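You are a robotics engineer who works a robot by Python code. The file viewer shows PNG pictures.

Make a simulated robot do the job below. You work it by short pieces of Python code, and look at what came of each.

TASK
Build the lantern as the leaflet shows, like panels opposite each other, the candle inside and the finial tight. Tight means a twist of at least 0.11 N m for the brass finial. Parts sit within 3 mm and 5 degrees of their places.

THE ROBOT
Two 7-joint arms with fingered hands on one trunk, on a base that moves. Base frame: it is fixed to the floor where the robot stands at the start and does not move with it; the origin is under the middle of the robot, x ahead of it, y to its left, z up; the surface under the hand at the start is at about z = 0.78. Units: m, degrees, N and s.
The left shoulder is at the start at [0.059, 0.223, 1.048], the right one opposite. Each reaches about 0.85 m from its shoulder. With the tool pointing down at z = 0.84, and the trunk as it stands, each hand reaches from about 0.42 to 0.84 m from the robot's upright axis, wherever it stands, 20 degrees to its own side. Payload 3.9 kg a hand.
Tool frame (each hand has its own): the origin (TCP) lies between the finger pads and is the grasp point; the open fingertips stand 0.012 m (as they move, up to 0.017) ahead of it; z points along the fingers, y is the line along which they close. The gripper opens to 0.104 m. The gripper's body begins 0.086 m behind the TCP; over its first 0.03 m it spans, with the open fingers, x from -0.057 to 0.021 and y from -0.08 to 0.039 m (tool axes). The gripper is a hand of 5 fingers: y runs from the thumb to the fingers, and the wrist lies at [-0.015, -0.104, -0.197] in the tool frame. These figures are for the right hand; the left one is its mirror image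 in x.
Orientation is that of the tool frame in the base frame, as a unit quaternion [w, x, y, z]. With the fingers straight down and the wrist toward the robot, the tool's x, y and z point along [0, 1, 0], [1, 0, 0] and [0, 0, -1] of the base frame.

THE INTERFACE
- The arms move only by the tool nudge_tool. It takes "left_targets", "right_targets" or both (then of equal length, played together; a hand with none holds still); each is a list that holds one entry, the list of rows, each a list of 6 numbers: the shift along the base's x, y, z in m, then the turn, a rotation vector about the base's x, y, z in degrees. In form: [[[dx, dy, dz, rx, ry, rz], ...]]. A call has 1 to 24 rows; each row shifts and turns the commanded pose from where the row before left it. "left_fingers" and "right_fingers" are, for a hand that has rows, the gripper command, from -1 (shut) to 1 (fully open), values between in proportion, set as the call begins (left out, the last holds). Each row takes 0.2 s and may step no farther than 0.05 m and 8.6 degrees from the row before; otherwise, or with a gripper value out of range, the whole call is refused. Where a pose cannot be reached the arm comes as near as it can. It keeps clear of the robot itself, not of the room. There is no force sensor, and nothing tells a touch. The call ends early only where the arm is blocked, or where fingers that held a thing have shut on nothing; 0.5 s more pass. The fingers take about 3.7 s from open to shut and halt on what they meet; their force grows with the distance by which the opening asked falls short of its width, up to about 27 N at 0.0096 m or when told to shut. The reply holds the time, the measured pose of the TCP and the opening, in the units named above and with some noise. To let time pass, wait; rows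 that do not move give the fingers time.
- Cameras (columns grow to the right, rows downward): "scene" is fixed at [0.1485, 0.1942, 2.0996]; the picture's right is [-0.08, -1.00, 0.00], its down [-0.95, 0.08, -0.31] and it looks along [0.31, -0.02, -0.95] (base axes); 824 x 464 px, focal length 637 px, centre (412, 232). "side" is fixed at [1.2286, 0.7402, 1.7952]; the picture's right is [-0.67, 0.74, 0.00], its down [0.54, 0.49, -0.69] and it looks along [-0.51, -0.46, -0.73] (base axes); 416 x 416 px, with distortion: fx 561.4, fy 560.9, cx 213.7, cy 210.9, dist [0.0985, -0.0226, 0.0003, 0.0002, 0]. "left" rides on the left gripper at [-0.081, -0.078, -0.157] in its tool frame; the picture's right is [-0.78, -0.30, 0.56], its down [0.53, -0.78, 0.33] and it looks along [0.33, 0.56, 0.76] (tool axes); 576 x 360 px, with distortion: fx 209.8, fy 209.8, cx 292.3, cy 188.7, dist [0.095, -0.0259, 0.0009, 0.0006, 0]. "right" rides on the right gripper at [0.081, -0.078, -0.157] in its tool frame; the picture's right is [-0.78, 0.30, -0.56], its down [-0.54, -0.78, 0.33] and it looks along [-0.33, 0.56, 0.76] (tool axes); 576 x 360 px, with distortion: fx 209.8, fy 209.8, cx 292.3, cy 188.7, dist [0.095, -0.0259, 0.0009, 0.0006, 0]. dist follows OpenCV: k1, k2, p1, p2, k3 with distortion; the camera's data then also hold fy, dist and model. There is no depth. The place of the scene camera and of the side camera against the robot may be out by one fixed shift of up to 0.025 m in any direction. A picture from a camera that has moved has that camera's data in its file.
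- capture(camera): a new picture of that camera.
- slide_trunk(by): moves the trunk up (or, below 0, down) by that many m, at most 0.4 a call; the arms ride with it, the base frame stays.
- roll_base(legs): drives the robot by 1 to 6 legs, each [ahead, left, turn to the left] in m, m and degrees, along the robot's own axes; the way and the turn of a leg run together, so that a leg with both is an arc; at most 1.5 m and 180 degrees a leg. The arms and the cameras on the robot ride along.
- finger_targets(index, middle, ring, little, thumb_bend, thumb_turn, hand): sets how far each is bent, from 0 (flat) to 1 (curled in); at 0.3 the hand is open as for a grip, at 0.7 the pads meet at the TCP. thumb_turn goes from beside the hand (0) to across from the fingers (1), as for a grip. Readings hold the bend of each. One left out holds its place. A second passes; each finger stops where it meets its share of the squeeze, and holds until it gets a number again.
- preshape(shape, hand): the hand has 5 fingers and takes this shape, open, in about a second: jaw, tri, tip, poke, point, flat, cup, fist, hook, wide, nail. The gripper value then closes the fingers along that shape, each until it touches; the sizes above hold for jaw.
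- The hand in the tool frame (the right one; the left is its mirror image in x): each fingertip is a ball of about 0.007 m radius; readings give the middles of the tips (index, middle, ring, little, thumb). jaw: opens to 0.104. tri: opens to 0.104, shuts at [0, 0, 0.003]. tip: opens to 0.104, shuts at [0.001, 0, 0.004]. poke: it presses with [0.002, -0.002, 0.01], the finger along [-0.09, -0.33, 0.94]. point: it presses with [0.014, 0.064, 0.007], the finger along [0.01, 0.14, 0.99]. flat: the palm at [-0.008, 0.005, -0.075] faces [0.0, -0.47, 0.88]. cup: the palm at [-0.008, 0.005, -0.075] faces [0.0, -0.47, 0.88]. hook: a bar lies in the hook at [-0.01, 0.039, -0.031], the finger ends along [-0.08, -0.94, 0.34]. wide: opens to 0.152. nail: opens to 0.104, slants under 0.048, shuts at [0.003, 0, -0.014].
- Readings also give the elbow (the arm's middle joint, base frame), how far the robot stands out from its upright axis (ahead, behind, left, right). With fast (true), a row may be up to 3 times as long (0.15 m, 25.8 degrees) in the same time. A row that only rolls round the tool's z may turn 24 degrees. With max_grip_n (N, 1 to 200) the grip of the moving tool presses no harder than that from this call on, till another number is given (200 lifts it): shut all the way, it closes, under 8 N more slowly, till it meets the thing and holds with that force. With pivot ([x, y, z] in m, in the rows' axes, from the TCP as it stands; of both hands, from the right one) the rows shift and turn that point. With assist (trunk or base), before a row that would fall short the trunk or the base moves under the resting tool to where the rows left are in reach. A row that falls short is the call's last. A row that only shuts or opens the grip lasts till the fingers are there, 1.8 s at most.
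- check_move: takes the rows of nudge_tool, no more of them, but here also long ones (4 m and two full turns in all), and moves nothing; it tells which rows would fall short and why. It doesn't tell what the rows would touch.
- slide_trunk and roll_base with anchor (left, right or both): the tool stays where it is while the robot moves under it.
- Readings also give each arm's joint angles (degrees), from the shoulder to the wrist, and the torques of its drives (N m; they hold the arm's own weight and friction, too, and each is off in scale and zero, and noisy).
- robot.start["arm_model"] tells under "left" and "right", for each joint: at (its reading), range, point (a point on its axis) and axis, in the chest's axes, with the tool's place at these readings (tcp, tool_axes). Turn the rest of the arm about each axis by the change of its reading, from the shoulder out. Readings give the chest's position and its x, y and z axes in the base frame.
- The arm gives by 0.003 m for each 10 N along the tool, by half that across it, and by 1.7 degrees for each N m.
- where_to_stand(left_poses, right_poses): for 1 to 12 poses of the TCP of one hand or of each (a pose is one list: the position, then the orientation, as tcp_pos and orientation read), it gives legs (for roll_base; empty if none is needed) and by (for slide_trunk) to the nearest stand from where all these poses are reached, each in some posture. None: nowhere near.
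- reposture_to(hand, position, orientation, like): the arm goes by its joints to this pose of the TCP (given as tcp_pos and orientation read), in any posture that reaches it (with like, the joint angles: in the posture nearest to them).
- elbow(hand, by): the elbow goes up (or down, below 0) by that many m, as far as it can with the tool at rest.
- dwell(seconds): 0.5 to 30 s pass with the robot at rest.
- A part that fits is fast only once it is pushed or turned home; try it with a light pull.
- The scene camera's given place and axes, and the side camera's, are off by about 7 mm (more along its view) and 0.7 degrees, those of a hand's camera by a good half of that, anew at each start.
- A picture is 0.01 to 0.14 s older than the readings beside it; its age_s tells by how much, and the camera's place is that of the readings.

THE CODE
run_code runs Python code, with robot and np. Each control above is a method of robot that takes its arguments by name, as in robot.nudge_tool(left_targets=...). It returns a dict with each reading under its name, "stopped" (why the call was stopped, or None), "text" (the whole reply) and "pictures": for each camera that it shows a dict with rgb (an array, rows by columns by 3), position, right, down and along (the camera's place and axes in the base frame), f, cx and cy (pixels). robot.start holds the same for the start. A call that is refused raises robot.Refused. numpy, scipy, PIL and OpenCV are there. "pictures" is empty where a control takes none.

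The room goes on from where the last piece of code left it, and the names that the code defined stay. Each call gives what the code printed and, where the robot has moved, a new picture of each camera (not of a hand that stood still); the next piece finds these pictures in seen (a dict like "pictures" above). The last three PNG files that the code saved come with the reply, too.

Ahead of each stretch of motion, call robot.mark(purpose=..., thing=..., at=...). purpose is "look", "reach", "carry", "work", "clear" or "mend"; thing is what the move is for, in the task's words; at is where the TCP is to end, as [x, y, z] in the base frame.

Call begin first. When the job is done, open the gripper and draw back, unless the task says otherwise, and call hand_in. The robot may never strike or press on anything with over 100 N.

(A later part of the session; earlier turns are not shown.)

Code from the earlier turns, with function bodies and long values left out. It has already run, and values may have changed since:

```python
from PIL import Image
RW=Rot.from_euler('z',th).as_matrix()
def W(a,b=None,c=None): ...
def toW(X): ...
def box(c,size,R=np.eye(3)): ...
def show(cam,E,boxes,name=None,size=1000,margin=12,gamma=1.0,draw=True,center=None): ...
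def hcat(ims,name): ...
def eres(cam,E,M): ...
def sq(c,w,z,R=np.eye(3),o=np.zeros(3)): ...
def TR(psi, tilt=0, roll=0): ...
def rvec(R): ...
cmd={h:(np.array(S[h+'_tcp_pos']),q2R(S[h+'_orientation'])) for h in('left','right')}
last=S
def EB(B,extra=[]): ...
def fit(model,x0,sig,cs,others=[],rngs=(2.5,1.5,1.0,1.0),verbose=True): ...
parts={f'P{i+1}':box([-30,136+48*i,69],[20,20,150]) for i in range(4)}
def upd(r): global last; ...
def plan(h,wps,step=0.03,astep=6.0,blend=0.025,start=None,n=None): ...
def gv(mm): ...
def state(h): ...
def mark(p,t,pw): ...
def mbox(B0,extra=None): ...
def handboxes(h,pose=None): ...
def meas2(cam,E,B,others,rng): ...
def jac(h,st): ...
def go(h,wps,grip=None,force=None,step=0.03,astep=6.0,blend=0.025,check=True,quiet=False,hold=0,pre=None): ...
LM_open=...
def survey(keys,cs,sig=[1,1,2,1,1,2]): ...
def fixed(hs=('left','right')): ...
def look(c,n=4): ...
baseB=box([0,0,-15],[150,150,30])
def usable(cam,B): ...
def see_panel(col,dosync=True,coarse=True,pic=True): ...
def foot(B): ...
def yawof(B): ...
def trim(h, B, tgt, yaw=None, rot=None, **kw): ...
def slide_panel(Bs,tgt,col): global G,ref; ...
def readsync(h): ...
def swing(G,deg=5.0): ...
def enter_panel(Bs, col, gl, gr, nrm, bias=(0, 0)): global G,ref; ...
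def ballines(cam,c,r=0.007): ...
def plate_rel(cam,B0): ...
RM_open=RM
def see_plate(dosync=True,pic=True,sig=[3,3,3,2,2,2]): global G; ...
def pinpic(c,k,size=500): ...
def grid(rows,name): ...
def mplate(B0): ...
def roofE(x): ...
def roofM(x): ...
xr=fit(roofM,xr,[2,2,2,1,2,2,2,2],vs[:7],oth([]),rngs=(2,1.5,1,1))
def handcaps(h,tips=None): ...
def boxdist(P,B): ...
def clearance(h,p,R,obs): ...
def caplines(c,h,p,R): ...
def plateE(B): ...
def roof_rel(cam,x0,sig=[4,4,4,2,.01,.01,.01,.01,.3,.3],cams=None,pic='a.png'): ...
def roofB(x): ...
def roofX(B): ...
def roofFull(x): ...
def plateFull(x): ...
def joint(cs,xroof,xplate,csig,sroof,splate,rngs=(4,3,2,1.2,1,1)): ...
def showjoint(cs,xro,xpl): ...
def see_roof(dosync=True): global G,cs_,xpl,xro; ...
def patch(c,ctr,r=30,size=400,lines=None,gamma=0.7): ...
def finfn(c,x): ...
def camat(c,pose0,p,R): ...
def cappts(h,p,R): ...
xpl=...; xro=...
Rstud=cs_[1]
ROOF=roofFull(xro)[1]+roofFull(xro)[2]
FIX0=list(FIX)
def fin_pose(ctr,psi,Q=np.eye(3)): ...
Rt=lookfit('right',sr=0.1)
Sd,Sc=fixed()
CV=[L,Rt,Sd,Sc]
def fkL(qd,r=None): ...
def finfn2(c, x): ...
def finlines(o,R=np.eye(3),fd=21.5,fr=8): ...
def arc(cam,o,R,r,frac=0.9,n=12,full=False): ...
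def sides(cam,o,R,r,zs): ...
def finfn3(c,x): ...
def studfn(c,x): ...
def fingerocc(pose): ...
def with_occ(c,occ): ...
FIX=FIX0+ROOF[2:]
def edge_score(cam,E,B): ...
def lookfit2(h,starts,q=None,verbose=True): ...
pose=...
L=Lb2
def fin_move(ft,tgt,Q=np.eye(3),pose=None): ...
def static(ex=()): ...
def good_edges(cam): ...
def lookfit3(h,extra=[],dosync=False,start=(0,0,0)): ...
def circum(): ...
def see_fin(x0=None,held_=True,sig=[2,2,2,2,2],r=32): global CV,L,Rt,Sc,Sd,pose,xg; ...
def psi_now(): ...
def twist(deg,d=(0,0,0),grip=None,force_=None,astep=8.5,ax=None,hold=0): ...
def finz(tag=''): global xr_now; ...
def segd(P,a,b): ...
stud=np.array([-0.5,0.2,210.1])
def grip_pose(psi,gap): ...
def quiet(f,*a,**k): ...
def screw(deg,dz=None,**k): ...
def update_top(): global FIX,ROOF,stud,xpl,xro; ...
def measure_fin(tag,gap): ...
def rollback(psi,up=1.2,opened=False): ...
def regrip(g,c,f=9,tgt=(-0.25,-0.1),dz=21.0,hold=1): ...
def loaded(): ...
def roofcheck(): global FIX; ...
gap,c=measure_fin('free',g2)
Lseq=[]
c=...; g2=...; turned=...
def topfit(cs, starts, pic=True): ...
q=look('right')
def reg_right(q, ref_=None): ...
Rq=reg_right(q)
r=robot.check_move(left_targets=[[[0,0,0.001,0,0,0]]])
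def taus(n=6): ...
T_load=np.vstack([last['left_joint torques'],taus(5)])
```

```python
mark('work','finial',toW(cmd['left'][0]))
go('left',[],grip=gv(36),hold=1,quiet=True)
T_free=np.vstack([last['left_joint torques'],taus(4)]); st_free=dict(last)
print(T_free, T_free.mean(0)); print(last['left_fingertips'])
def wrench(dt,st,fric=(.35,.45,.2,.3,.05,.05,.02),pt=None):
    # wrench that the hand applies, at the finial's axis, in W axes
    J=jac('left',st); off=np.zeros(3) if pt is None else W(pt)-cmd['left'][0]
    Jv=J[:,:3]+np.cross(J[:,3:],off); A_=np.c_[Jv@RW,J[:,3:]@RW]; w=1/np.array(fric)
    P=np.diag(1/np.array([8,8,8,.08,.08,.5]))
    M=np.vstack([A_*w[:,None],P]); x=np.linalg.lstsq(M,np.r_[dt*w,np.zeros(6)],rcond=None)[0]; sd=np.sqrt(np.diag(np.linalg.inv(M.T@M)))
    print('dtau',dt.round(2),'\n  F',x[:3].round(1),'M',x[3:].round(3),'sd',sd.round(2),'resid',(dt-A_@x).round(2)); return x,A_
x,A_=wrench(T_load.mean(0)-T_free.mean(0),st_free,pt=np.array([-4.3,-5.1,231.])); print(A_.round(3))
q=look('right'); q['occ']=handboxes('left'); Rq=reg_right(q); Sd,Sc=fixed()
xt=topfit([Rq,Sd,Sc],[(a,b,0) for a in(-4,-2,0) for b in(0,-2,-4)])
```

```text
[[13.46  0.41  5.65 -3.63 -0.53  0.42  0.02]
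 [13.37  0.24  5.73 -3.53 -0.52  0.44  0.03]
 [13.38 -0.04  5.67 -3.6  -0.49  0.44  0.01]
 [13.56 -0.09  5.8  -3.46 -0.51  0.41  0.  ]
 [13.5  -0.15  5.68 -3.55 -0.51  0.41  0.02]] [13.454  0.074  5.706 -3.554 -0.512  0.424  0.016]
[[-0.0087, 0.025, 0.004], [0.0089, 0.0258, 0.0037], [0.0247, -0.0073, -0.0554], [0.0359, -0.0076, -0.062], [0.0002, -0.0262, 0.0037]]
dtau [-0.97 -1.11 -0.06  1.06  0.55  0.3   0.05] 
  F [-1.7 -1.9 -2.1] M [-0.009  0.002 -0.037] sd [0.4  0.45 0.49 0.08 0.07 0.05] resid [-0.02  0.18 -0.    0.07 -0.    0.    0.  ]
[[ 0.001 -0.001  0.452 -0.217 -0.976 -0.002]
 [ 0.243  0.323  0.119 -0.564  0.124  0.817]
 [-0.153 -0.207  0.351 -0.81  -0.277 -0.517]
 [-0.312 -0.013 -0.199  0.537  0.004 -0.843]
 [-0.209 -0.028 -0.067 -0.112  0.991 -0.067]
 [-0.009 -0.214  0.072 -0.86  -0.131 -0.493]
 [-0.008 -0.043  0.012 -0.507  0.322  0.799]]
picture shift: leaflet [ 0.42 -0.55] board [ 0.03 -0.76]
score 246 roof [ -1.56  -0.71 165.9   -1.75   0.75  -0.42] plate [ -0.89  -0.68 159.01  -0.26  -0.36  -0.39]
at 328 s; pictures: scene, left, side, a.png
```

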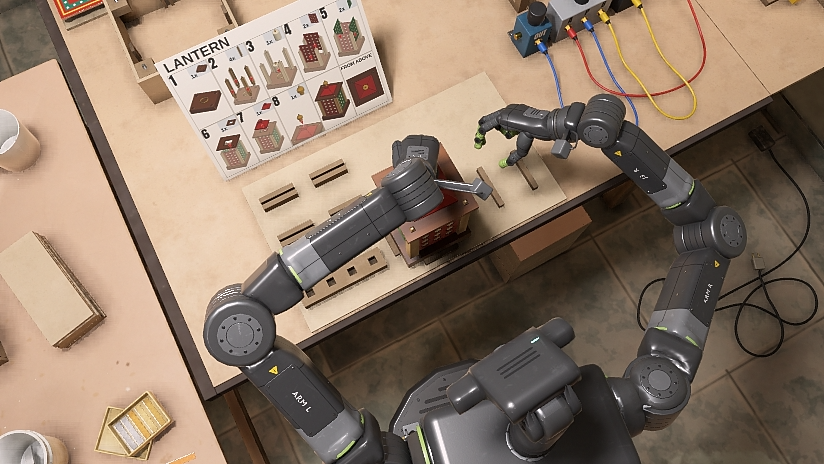

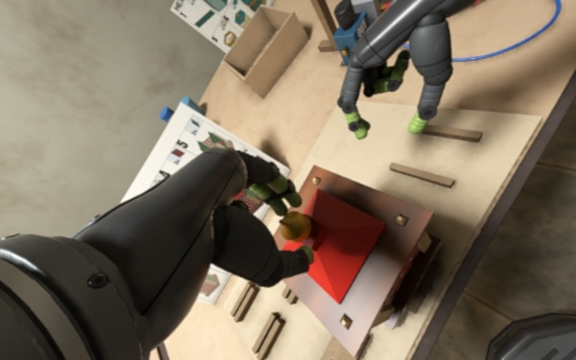

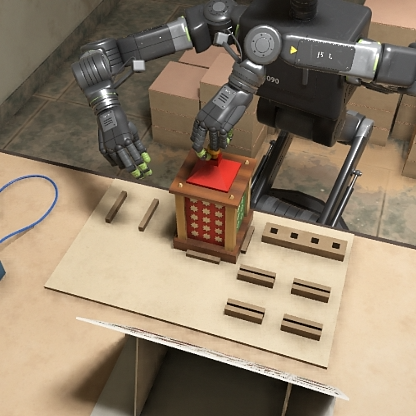

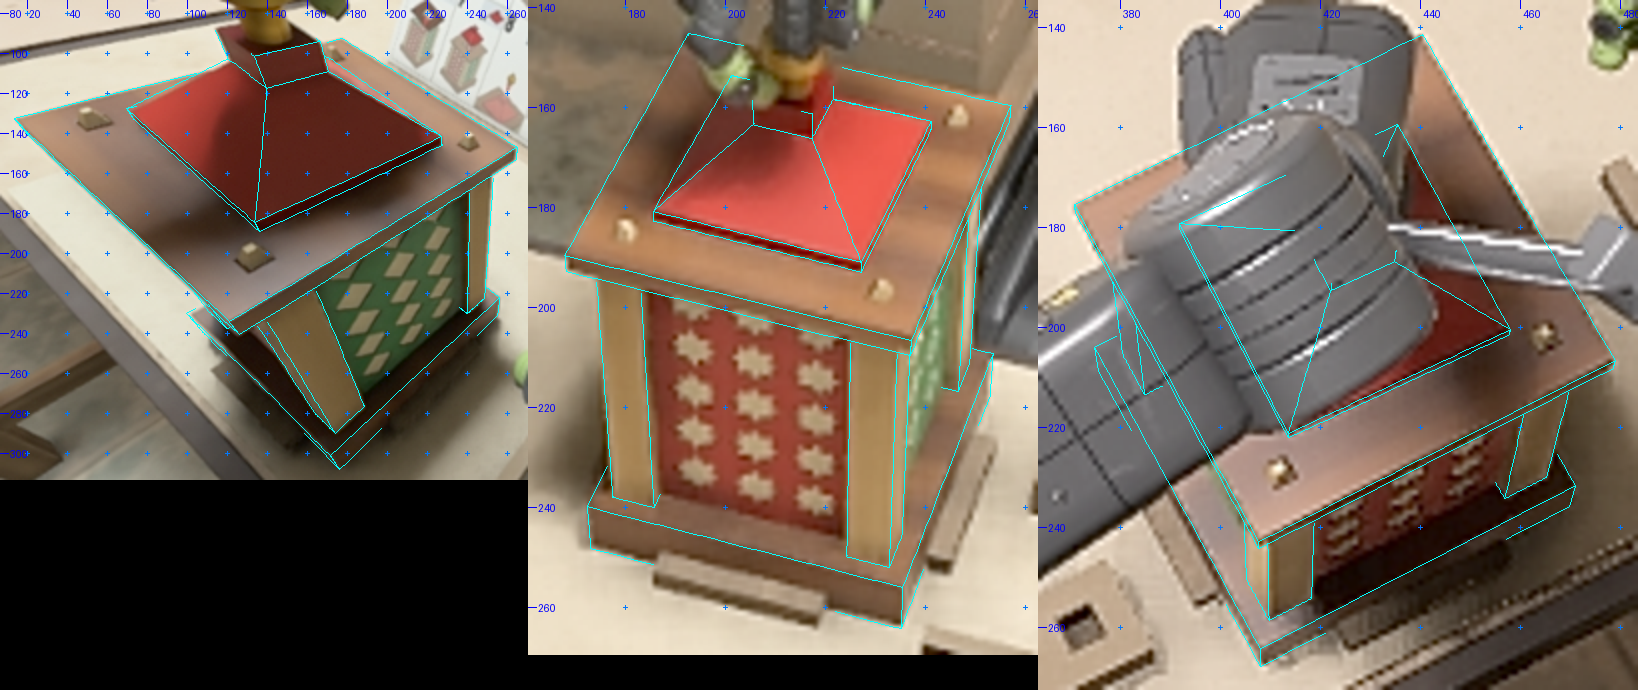

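```python
xro[[0,1,3]]=xt[[0,1,3]]; xpl[[0,1,3]]=xt[[6,7,9]]; xr_now=(xro,xpl); update_top()
gap,c=measure_fin('free',0.4); gap,c=measure_fin('free',0.4)
cT=np.array([0.2,0.7,3.4]); c=toW(pose[0])+RW.T@pose[1]@cT
gap_seat0=gap; Rseat0=Rt
regrip(gap,c,f=20,tgt=stud[:2]+[0.2,0.2],dz=20.8,hold=2)
def tipstate(): print('tips',[(np.array(last['left_fingertips'][i])*1000).round(1).tolist() for i in(0,1,4)],'centre',circum().round(1),'radius',round(float(np.linalg.norm(np.array(last['left_fingertips'][4][:2])*1000-circum()[:2])),1),'open',last['left_finger_gap'])
tipstate(); T0=np.vstack([last['left_joint torques'],taus(1)]); tipstate()
wrench(T0.mean(0)-T_free.mean(0),last,pt=stud+[0,0,21])
g2,c=measure_fin('gripped',gap)
```

```text
free gap 0.44 grip centre [ -1.03  -0.68 230.27] stud [ -1.49  -0.64 209.99] roof [ -1.2   -0.62 166.09  -1.35   0.03  -0.38] plate [ -1.    -0.42 159.91   0.01] tips x [-8.7, 8.9, 0.2] open 0.0364 tau7 0.02 t 327.9
free gap 0.46 grip centre [ -0.96  -0.73 230.25] stud [ -1.45  -0.65 209.99] roof [ -1.16  -0.62 166.09  -1.34   0.04  -0.37] plate [ -0.97  -0.43 159.9    0.01] tips x [-8.7, 8.9, 0.2] open 0.0364 tau7 0.02 t 327.9
  trim [-0.6  -0.23  0.9 ]
tips [[-9.5, 17.4, 4.0], [8.8, 17.9, 3.9], [-0.4, -18.0, 3.4]] centre [0.1 1.  3.8] radius 19.0 open 0.0195
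tips [[-8.8, 15.4, 4.7], [8.8, 17.9, 3.9], [0.4, -16.8, 3.0]] centre [2.2 1.1 3.9] radius 18.0 open 0.0189
dtau [-0.34  0.06 -0.23  0.   -0.02 -0.08 -0.02] 
  F [ 0.3  0.2 -0.6] M [ 0.     0.002 -0.007] sd [0.4  0.44 0.49 0.08 0.07 0.05] resid [-0.09  0.    0.04 -0.03 -0.   -0.   -0.  ]
gripped gap 0.56 grip centre [ -1.59  -0.66 231.  ] stud [ -1.43  -0.63 209.98] roof [ -1.13  -0.58 166.08  -1.42   0.06  -0.4 ] plate [ -0.93  -0.39 159.89  -0.04] tips x [-8.8, 8.8, 0.4] open 0.0189 tau7 -0.05 t 329.4
at 329 s; pictures: scene, left, side, a.png
```

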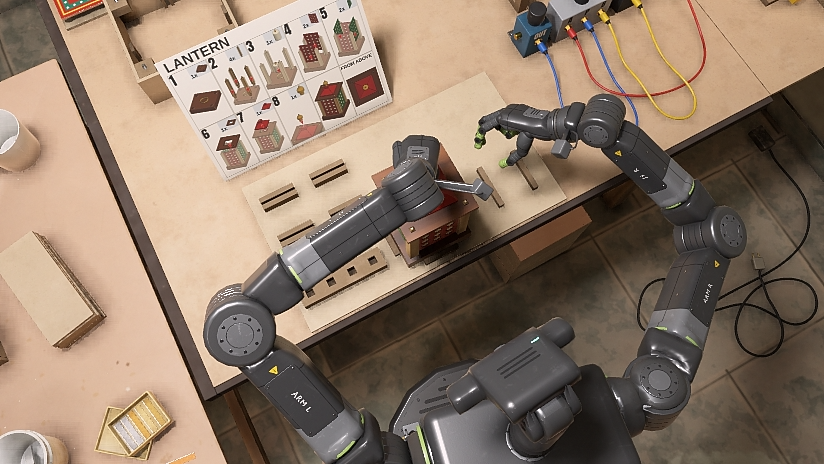

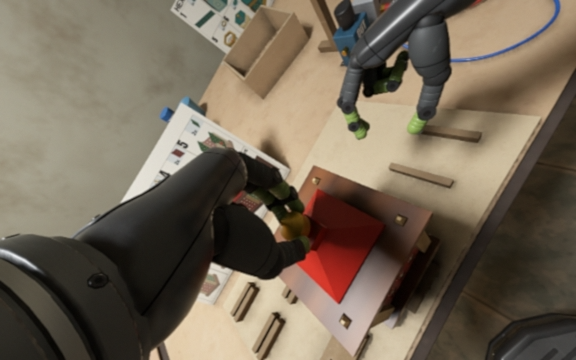

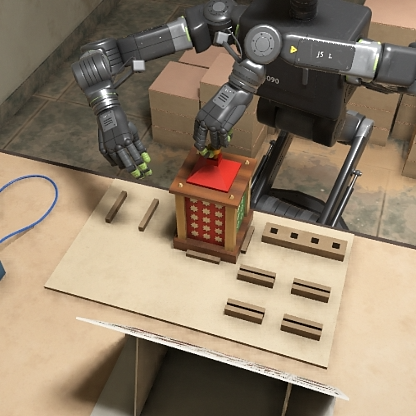

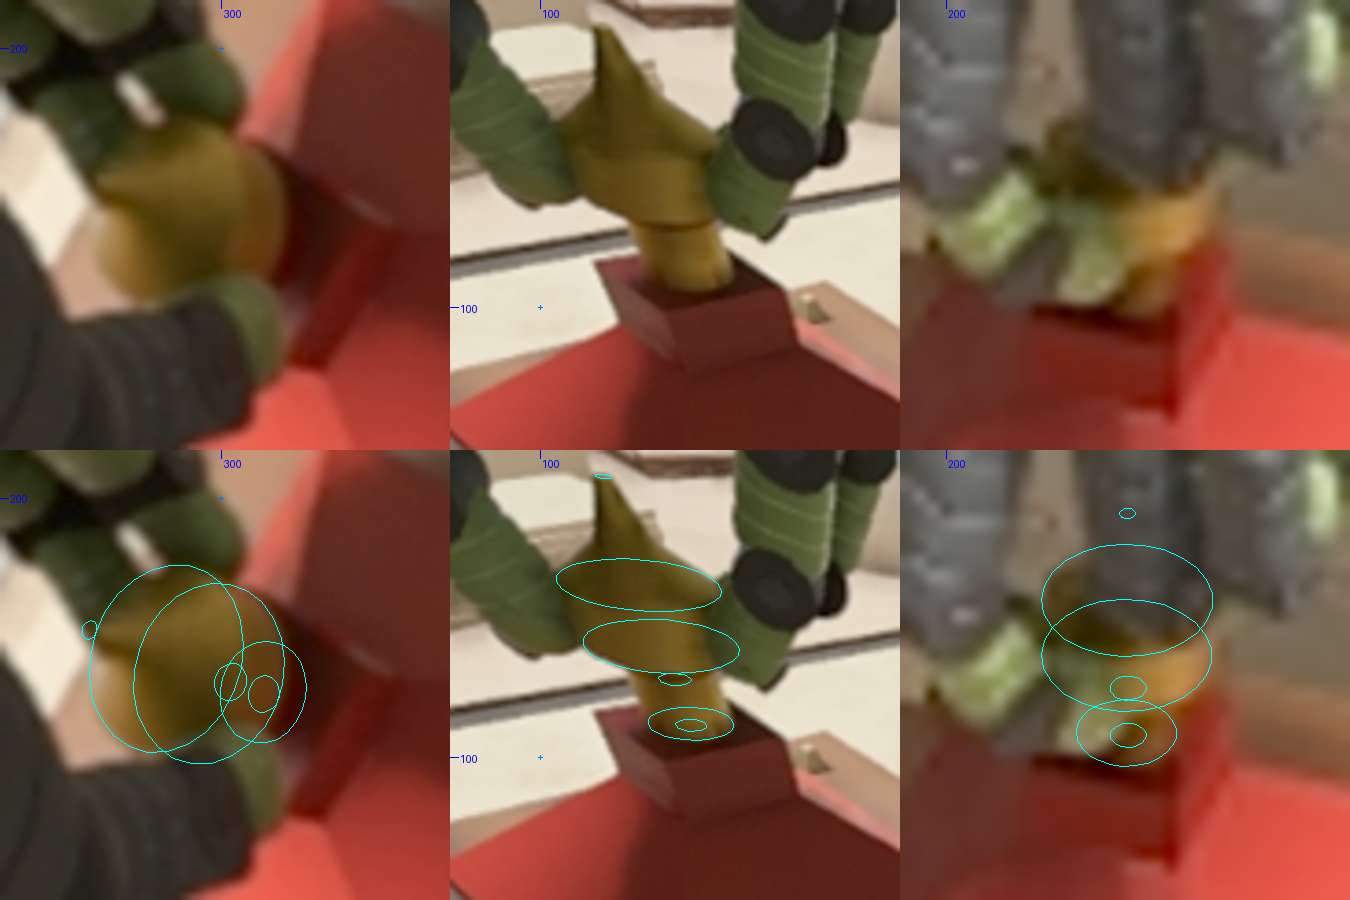

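```python
GS=[([114.6,29.4,-99.6,72.2,73.5,-72.1,58.4],[17.61,-0.48,5.94,-1.54,-0.51,0.42,-0.02]),([100.5,56.2,-73.3,96.3,114.1,-77.1,-36.2],[12.9,-0.28,6.34,-0.28,0.47,0.59,0.025]),
([88.8,58.5,-77.2,99.5,108.6,-65.2,-42.0],[12.61,2.02,6.64,0.98,0.5,0.56,0.04]),([86.1,57.9,-77.7,98.9,107.2,-62.9,-43.2],[12.33,1.63,6.43,0.76,0.47,0.61,-0.01]),
([144.6,0.8,-113.1,76.4,106.6,-103.4,118.8],[12.94,3.1,3.25,-4.66,-0.56,-0.37,-0.01]),(st_free['left_joint angles'],T_free.mean(0))]
def gpts(q):
    p,R,pts=fkL(np.array(q,float)); return np.array([pts[3][2],pts[5][2],(p+R@[-.015,-.05,-.11])[2],R[2,0]*.01,R[2,1]*.01])
def greg(q): return np.array([(gpts(np.array(q)+np.eye(7)[i]*0.01)-gpts(q))/np.radians(0.01)*9.81 for i in range(7)])
wj=1/np.array([.5,.5,.25,.3,.06,.06,.03])
Ag=np.vstack([np.c_[greg(q),np.eye(7)]*wj[:,None] for q,t in GS]+[np.diag([.1,.1,.1,.5,.5,*wj*0.7])]); bg=np.concatenate([np.array(t)*wj for q,t in GS]+[np.zeros(12)])
th=np.linalg.lstsq(Ag,bg,rcond=None)[0]; print(th.round(2))
grav=lambda q: np.c_[greg(q),np.eye(7)]@th
print(np.array([np.array(t)-grav(q) for q,t in GS]).round(2))
res_free=T_free.mean(0)-grav(st_free['left_joint angles'])
log=[]
def tighten(deg,n=2,f=None):
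    global turned
    c_=toW(cmd['left'][0])+RW.T@cmd['left'][1]@cT
    quiet(twist,-deg,(0,0,-0.2),ax=c_,astep=3.5,force_=f); turned+=deg; tipstate()
    T=np.vstack([last['left_joint torques'],taus(n)]) if n else np.array([last['left_joint torques']]); print(T[:,4:].tolist())
    x,_=wrench(T.mean(0)-grav(last['left_joint angles'])-res_free,last,pt=stud+[0,0,21])
    g,c=measure_fin(turned,0.45); log.append((turned,T,dict(last),L,Rt)); return x
log.append((turned,T0,dict(last),L,Rt))
x=tighten(10)
```

```text
[ 2.4   0.92  1.04  3.05  1.75 -0.22 -0.02 -0.49 -0.08  0.05  0.02  0.  ]
[[ 0.29  0.19  0.08 -0.09  0.01  0.03 -0.03]
 [-0.01 -0.2  -0.1   0.07  0.   -0.01  0.02]
 [ 0.04  0.61 -0.01  0.5   0.01 -0.    0.03]
 [-0.3  -0.1  -0.21  0.06 -0.02  0.06 -0.02]
 [-0.29 -0.5  -0.06 -0.41  0.02 -0.05 -0.02]
 [ 0.17 -0.01  0.06 -0.17  0.   -0.02  0.01]]
tips [[-10.4, 16.0, 4.1], [9.4, 14.8, 4.0], [-3.4, -16.9, 3.1]] centre [-1.4  0.7  3.7] radius 17.7 open 0.0167
[[-0.31, 0.69, -0.08], [-0.38, 0.61, -0.07], [-0.41, 0.6, -0.07]]
dtau [-0.16 -0.72 -0.08  0.33  0.05  0.1  -0.09] 
  F [-0.1 -0.6 -0.6] M [ 0.021 -0.022 -0.112] sd [0.4  0.45 0.49 0.08 0.07 0.05] resid [ 0.11 -0.34 -0.01  0.07 -0.01 -0.    0.  ]
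1484 gap 0.47 grip centre [ -0.94  -0.47 231.13] stud [ -1.5   -0.56 210.14] roof [ -1.35  -0.85 166.24  -2.21  -0.39  -0.2 ] plate [ -1.28  -0.67 159.92  -0.61] tips x [-10.4, 9.4, -2.0] open 0.0168 tau7 -0.07 t 331.7
at 332 s; pictures: scene, left, side, a.png
```

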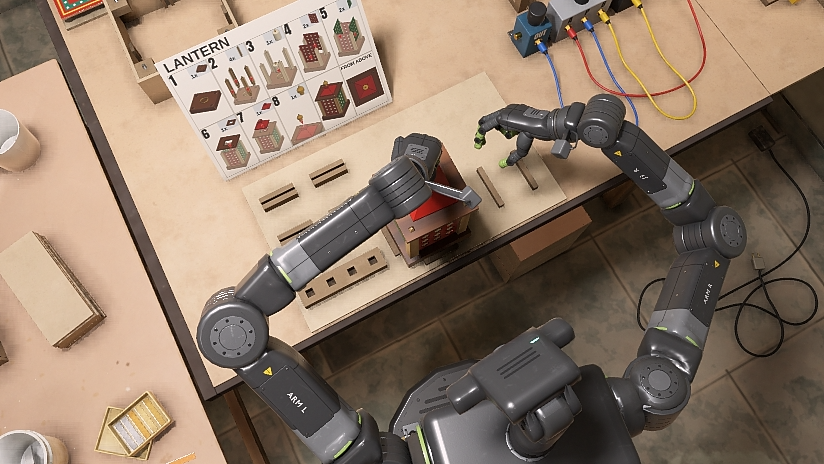

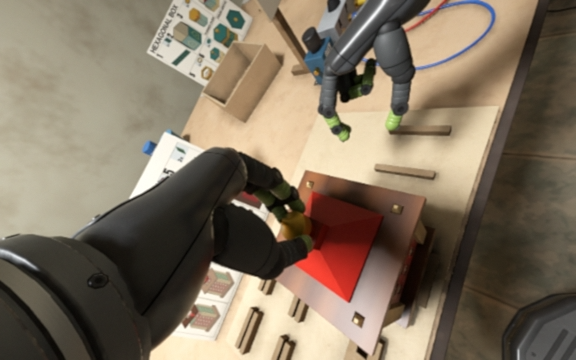

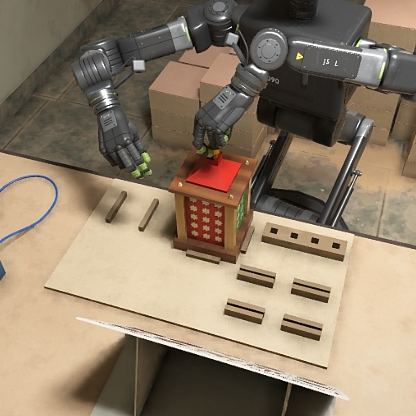

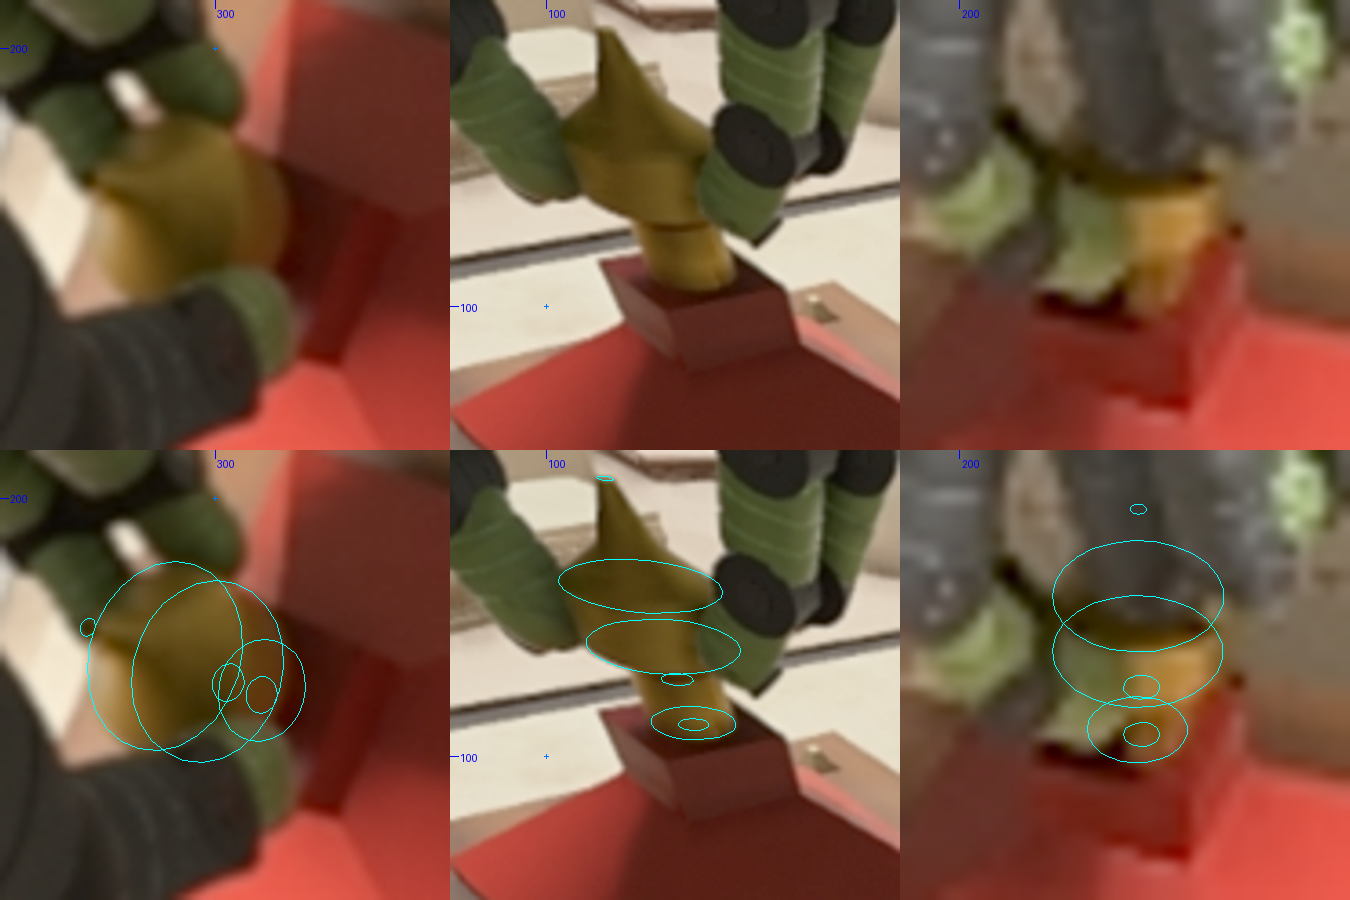

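```python
x=tighten(8)
```

```text
tips [[-8.9, 15.7, 4.2], [9.5, 16.7, 4.5], [-2.0, -17.0, 3.1]] centre [1.1 0.7 3.9] radius 18.0 open 0.0172
[[-0.16, 0.52, -0.18], [-0.29, 0.57, -0.15], [-0.3, 0.57, -0.14]]
dtau [-0.28  0.01 -0.25  0.35  0.07 -0.06 -0.17] 
  F [-0.1  0.3 -0.7] M [-0.007  0.001 -0.201] sd [0.39 0.46 0.48 0.08 0.07 0.05] resid [ 0.04  0.16 -0.03  0.04  0.    0.   -0.  ]
1492 gap 0.58 grip centre [ -1.28  -0.72 231.12] stud [ -1.52  -0.47 210.13] roof [ -1.33  -0.8  166.23  -2.5   -0.43  -0.25] plate [ -1.26  -0.62 159.9   -0.94] tips x [-8.9, 9.5, -0.5] open 0.0172 tau7 -0.14 t 333.7
at 334 s; pictures: scene, left, side, a.png
```

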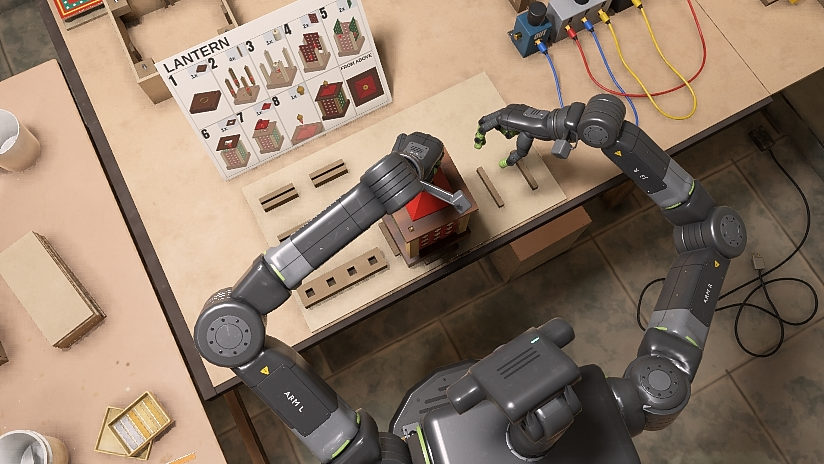

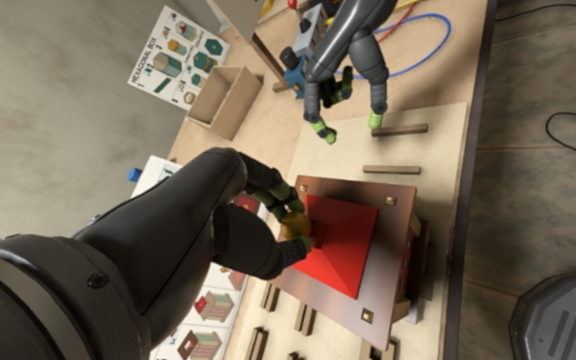

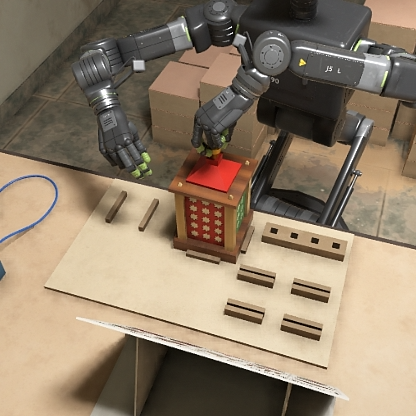

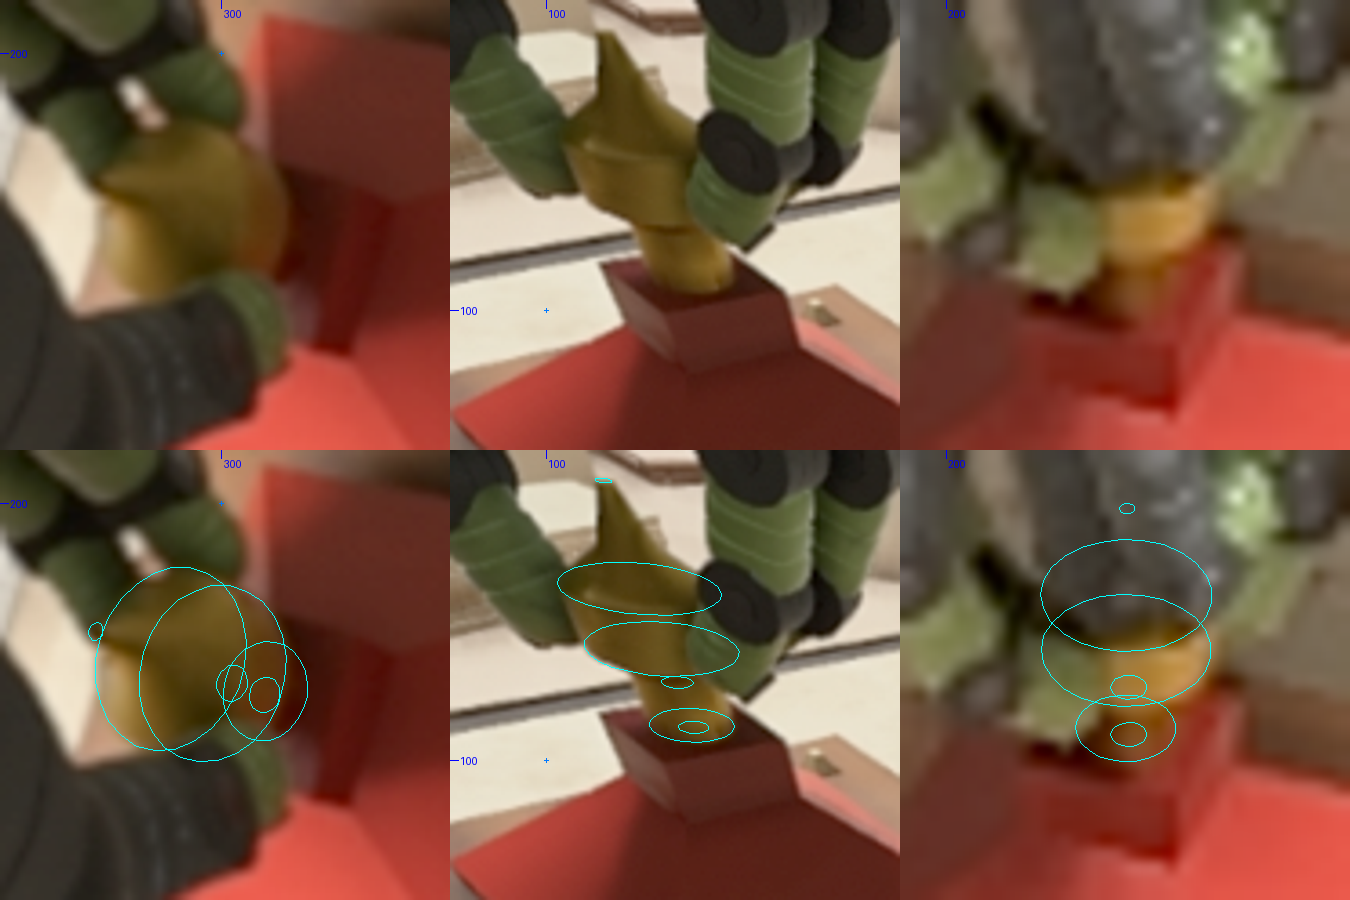

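```python
T1=np.vstack([log[-1][1],taus(2)])
p=toW(cmd['left'][0]); mark('clear','finial',(-20,190,330))
go('left',[],grip=gv(44),hold=1,quiet=True)
T2=np.vstack([last['left_joint torques'],taus(3)])
print(T1[:,6],T2[:,6]); tipstate()
x,_=wrench(T1.mean(0)-T2.mean(0),last,fric=(.2,.25,.1,.15,.035,.03,.015),pt=stud+[0,0,21])
g,c=measure_fin('released',0.45)
```

```text
[-0.18 -0.15 -0.14 -0.15 -0.11] [0.01 0.   0.01 0.02]
tips [[-8.6, 29.3, 4.0], [8.3, 29.5, 4.1], [-0.4, -29.5, 2.7]] centre [0.2 0.6 3.6] radius 30.1 open 0.0446
dtau [-0.21  0.   -0.08  0.33  0.08 -0.06 -0.16] 
  F [-0.3  0.5 -0.4] M [-0.012 -0.005 -0.182] sd [0.29 0.35 0.27 0.07 0.06 0.04] resid [-0.06  0.1   0.02  0.04 -0.    0.    0.  ]
released gap 0.52 grip centre [ -2.5   -0.76 231.11] stud [ -1.26  -0.25 209.86] roof [ -0.9   -0.2  165.96  -2.1    0.07  -0.47] plate [ -0.75  -0.11 159.76  -0.57] tips x [-8.6, 8.3, -0.4] open 0.0446 tau7 0.02 t 338.1
at 338 s; pictures: scene, left, side, a.png
```

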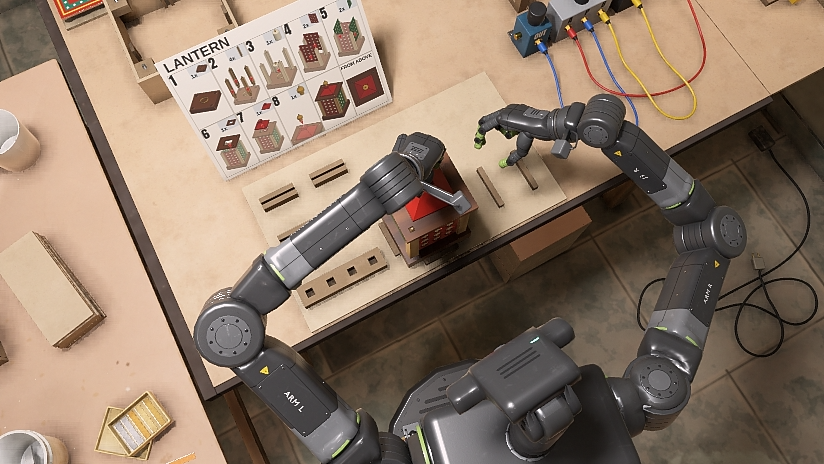

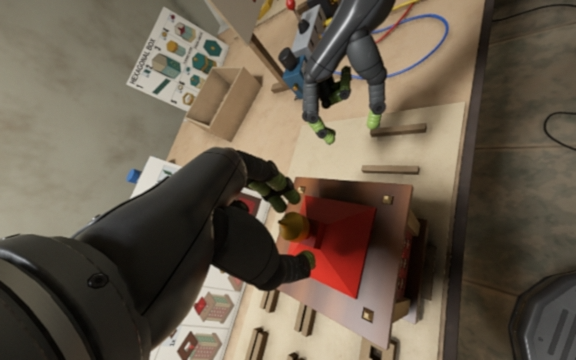

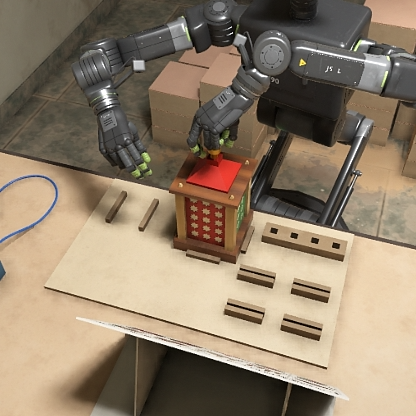

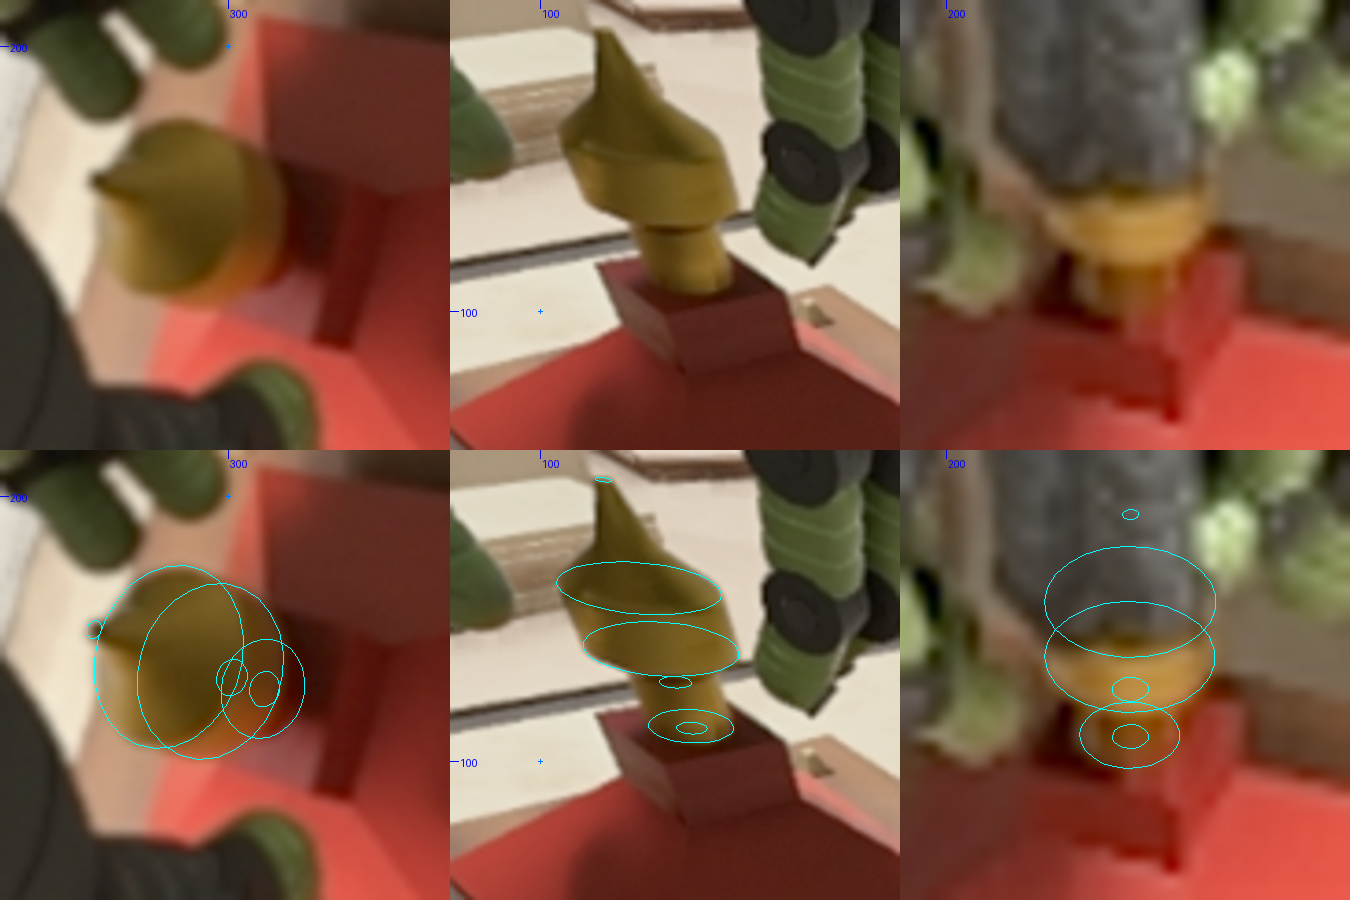

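```python
pl=toW(cmd['left'][0]); Rl=cmd['left'][1]
rowsL,endL=plan('left',[(W(np.array([pl[0],pl[1],295.])),Rl),(W(np.array([-35,200,285.])),Rl)],0.028,6,0.018,start=cmd['left'])
n=len(rowsL); pr=cmd['right'][0]; pe=W(np.array([-15,-255,205.])); Re=TR(12,-5,18)
s=np.linspace(0,1,n+1); s=3*s**2-2*s**3; rot=rvec(Re@cmd['right'][1].T)
rowsR=[[*map(float,(pe-pr)*d),*map(float,rot*d)] for d in np.diff(s)]
t=robot.check_move(left_targets=[rowsL],right_targets=[rowsR])['text']; print(n,t[:200]); assert t.startswith('every')
mark('clear','finial',(-35,200,285))
r=upd(robot.nudge_tool(left_targets=[rowsL],right_targets=[rowsR],left_fingers=gv(70),right_fingers=gv(70))); print(r['stopped'])
cmd['left']=endL; cmd['right']=(pe,Re); state('left'); state('right')
```

```text
11 every row is in reach
left fingertips at the last pose, as now bent (base frame): [[0.488, 0.283, 1.094], [0.496, 0.299, 1.094], [0.471, 0.329, 1.154], [0.474, 0.341, 1.16], [0.439, 0.317, 1.095]]
rig
None
left t 340.9 W [-35.9 200.2 277.2] err [-0.9  0.2 -7.8] [ 0.14 -0.21 -0.34] gap 0.0683 
  q [137.5, 61.0, -87.9, 109.3, 109.8, -80.1, 16.5] tau [9.7, -4.93, 5.36, -3.28, -0.09, 0.59, 0.01]
right t 340.9 W [ -18.3 -253.   205.1] err [-3.3  2.   0.1] [ 0.01  0.19 -0.19] gap 0.0693 
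  q [91.9, 54.4, -49.9, 93.8, -87.3, 78.9, -160.9] tau [15.14, 0.49, 5.47, 0.06, 0.22, -0.87, -0.13]
at 341 s; pictures: scene, right, left, side
```

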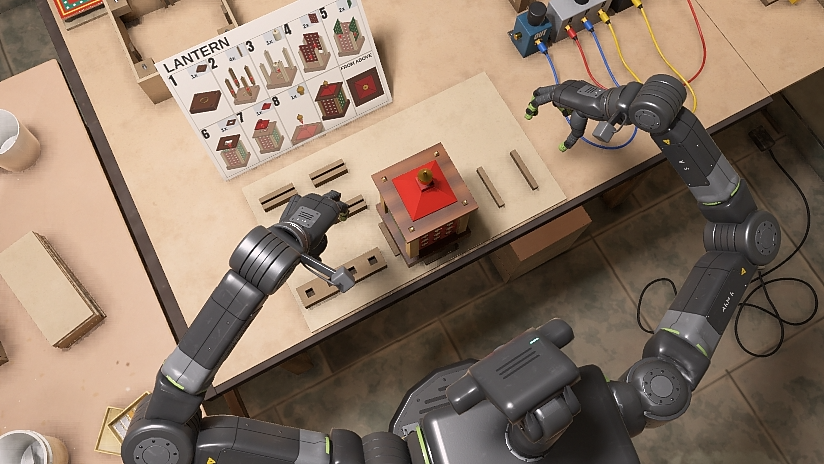

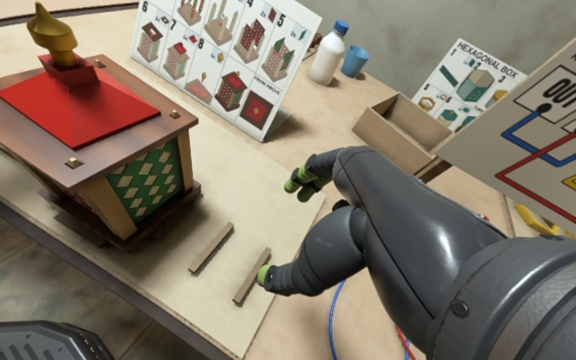

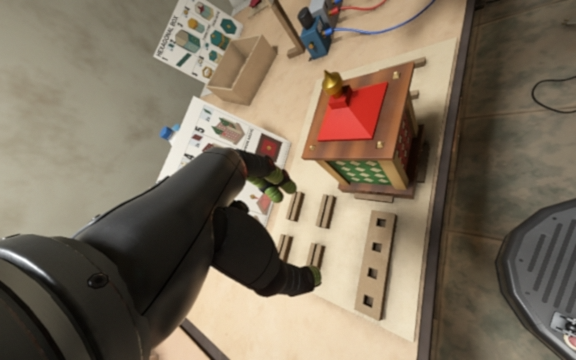

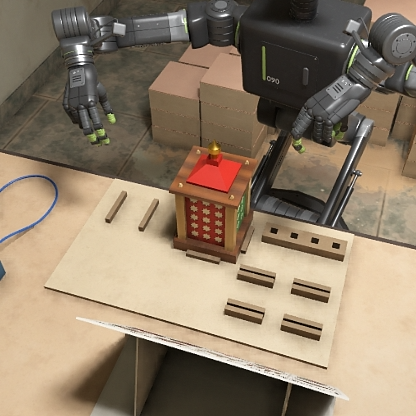

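```python
LM=LM_open; RM=RM_open; readsync('left'); readsync('right')
L=lookfit3('left'); Rt=lookfit3('right'); Sd,Sc=fixed(); CV=[L,Rt,Sd,Sc]
xt=topfit([Sd,Sc],[(-1,0,0),(0,0,0),(-2,-2,0)],pic=False)
xt=topfit(CV,[(-1,0,0)],pic=False)
out=survey(['FL','FR','NL','NR'],CV,sig=[1,1,.3,1,1,2])
m=mbox(baseB); fit(m,np.zeros(6),[2,2,1,.3,.3,2],CV,FIX+list(parts.values()))
cen_=np.array(sq((0,0),170,-30)+sq((0,0),150,160)+sq((0,0),20,260)).reshape(-1,3)
hcat([show(c,[],[],size=560,margin=8,gamma=0.7,draw=False,center=cen_) for c in (Sd,Sc,Rt,L)],'a.png')
s0=robot.start['pictures']['scene']['rgb']
Image.fromarray(np.vstack([s0,robot.capture(camera='scene')['pictures']['scene']['rgb']]).astype(np.uint8)).save('b.png')
```

```text
true [-36.3 201.3 277.9] true-cmd [-1.6  0.1  1.1] [-0.02 -0.25  0.06] true-read [-0.4  1.1  0.7] [-0.02 -0.25  0.06]
true [ -15.2 -253.9  203.9] true-cmd [ 1.1 -0.6 -0.9] [ 0.2  -0.27  0.33] true-read [ 3.1 -0.9 -1.2] [ 0.2  -0.27  0.33]
score 161 roof [ -0.73   0.37 166.92  -2.19   0.01  -0.09] plate [ -0.85  -0.1  160.33  -0.48   0.14  -0.46]
score 409 roof [ -0.8   -0.08 165.97  -2.13   0.16  -0.6 ] plate [ -0.96  -0.21 159.83  -0.54  -0.01  -0.54]
FL foot [55.69 55.89  0.01] top [ 55.73  54.96 150.01] yaw -0.24 tilt [0.36 0.01]
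FR foot [ 55.79 -56.12   0.01] top [ 54.97 -56.11 150.01] yaw 1.03 tilt [-0.   -0.32]
NL foot [-55.72  55.87  -0.02] top [-56.59  56.28 149.98] yaw 0.24 tilt [-0.16 -0.33]
NR foot [-55.94 -56.5   -0.08] top [-56.14 -55.24 149.92] yaw 0.51 tilt [-0.48 -0.08]
fit [ 0.25 -0.09  0.43 -0.38 -0.36  0.04] sd [0.14 0.16 0.3  0.23 0.24 0.09] n [27, 18, 23, 22] rms [0.16, 0.12, 0.18, 0.11]
at 341 s; pictures: a.png, b.png
```

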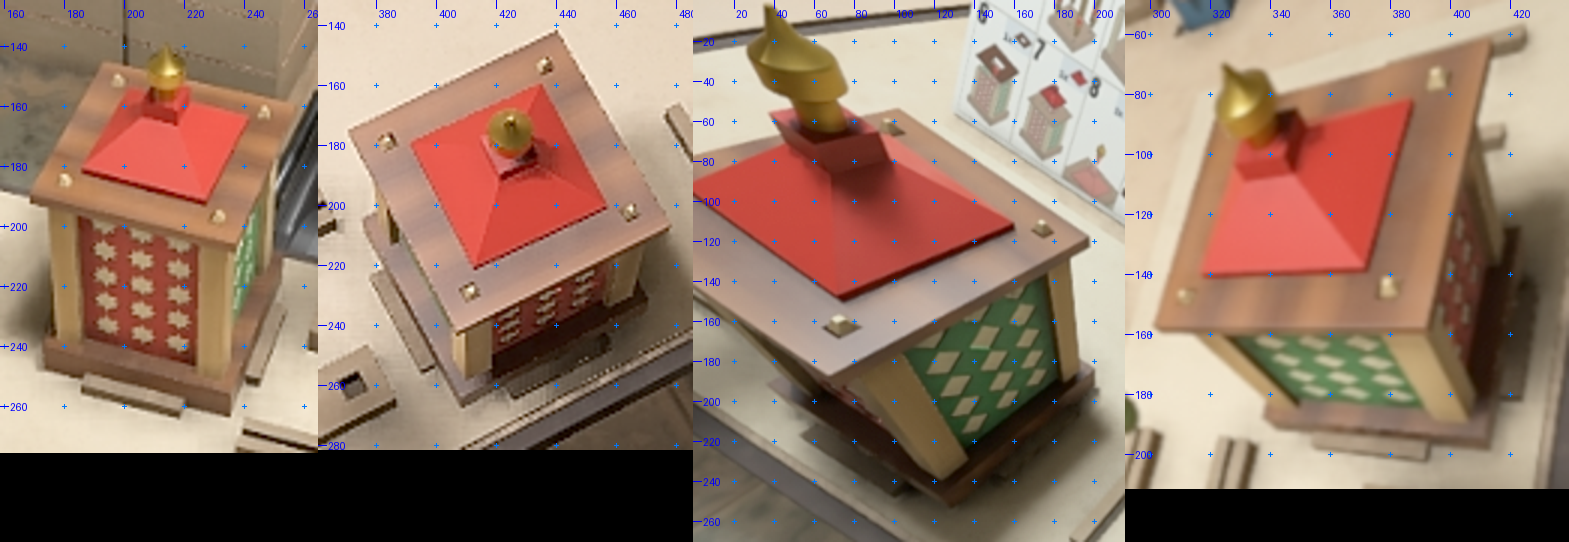

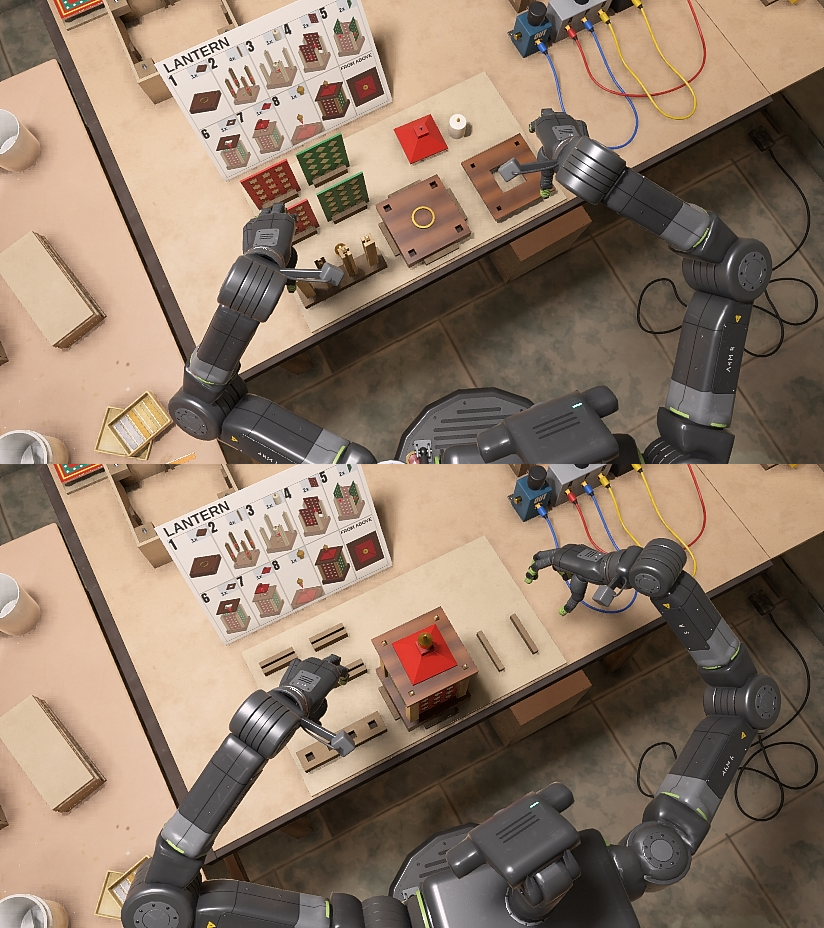

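Request:
hand_in()

```text
Handed in.
```

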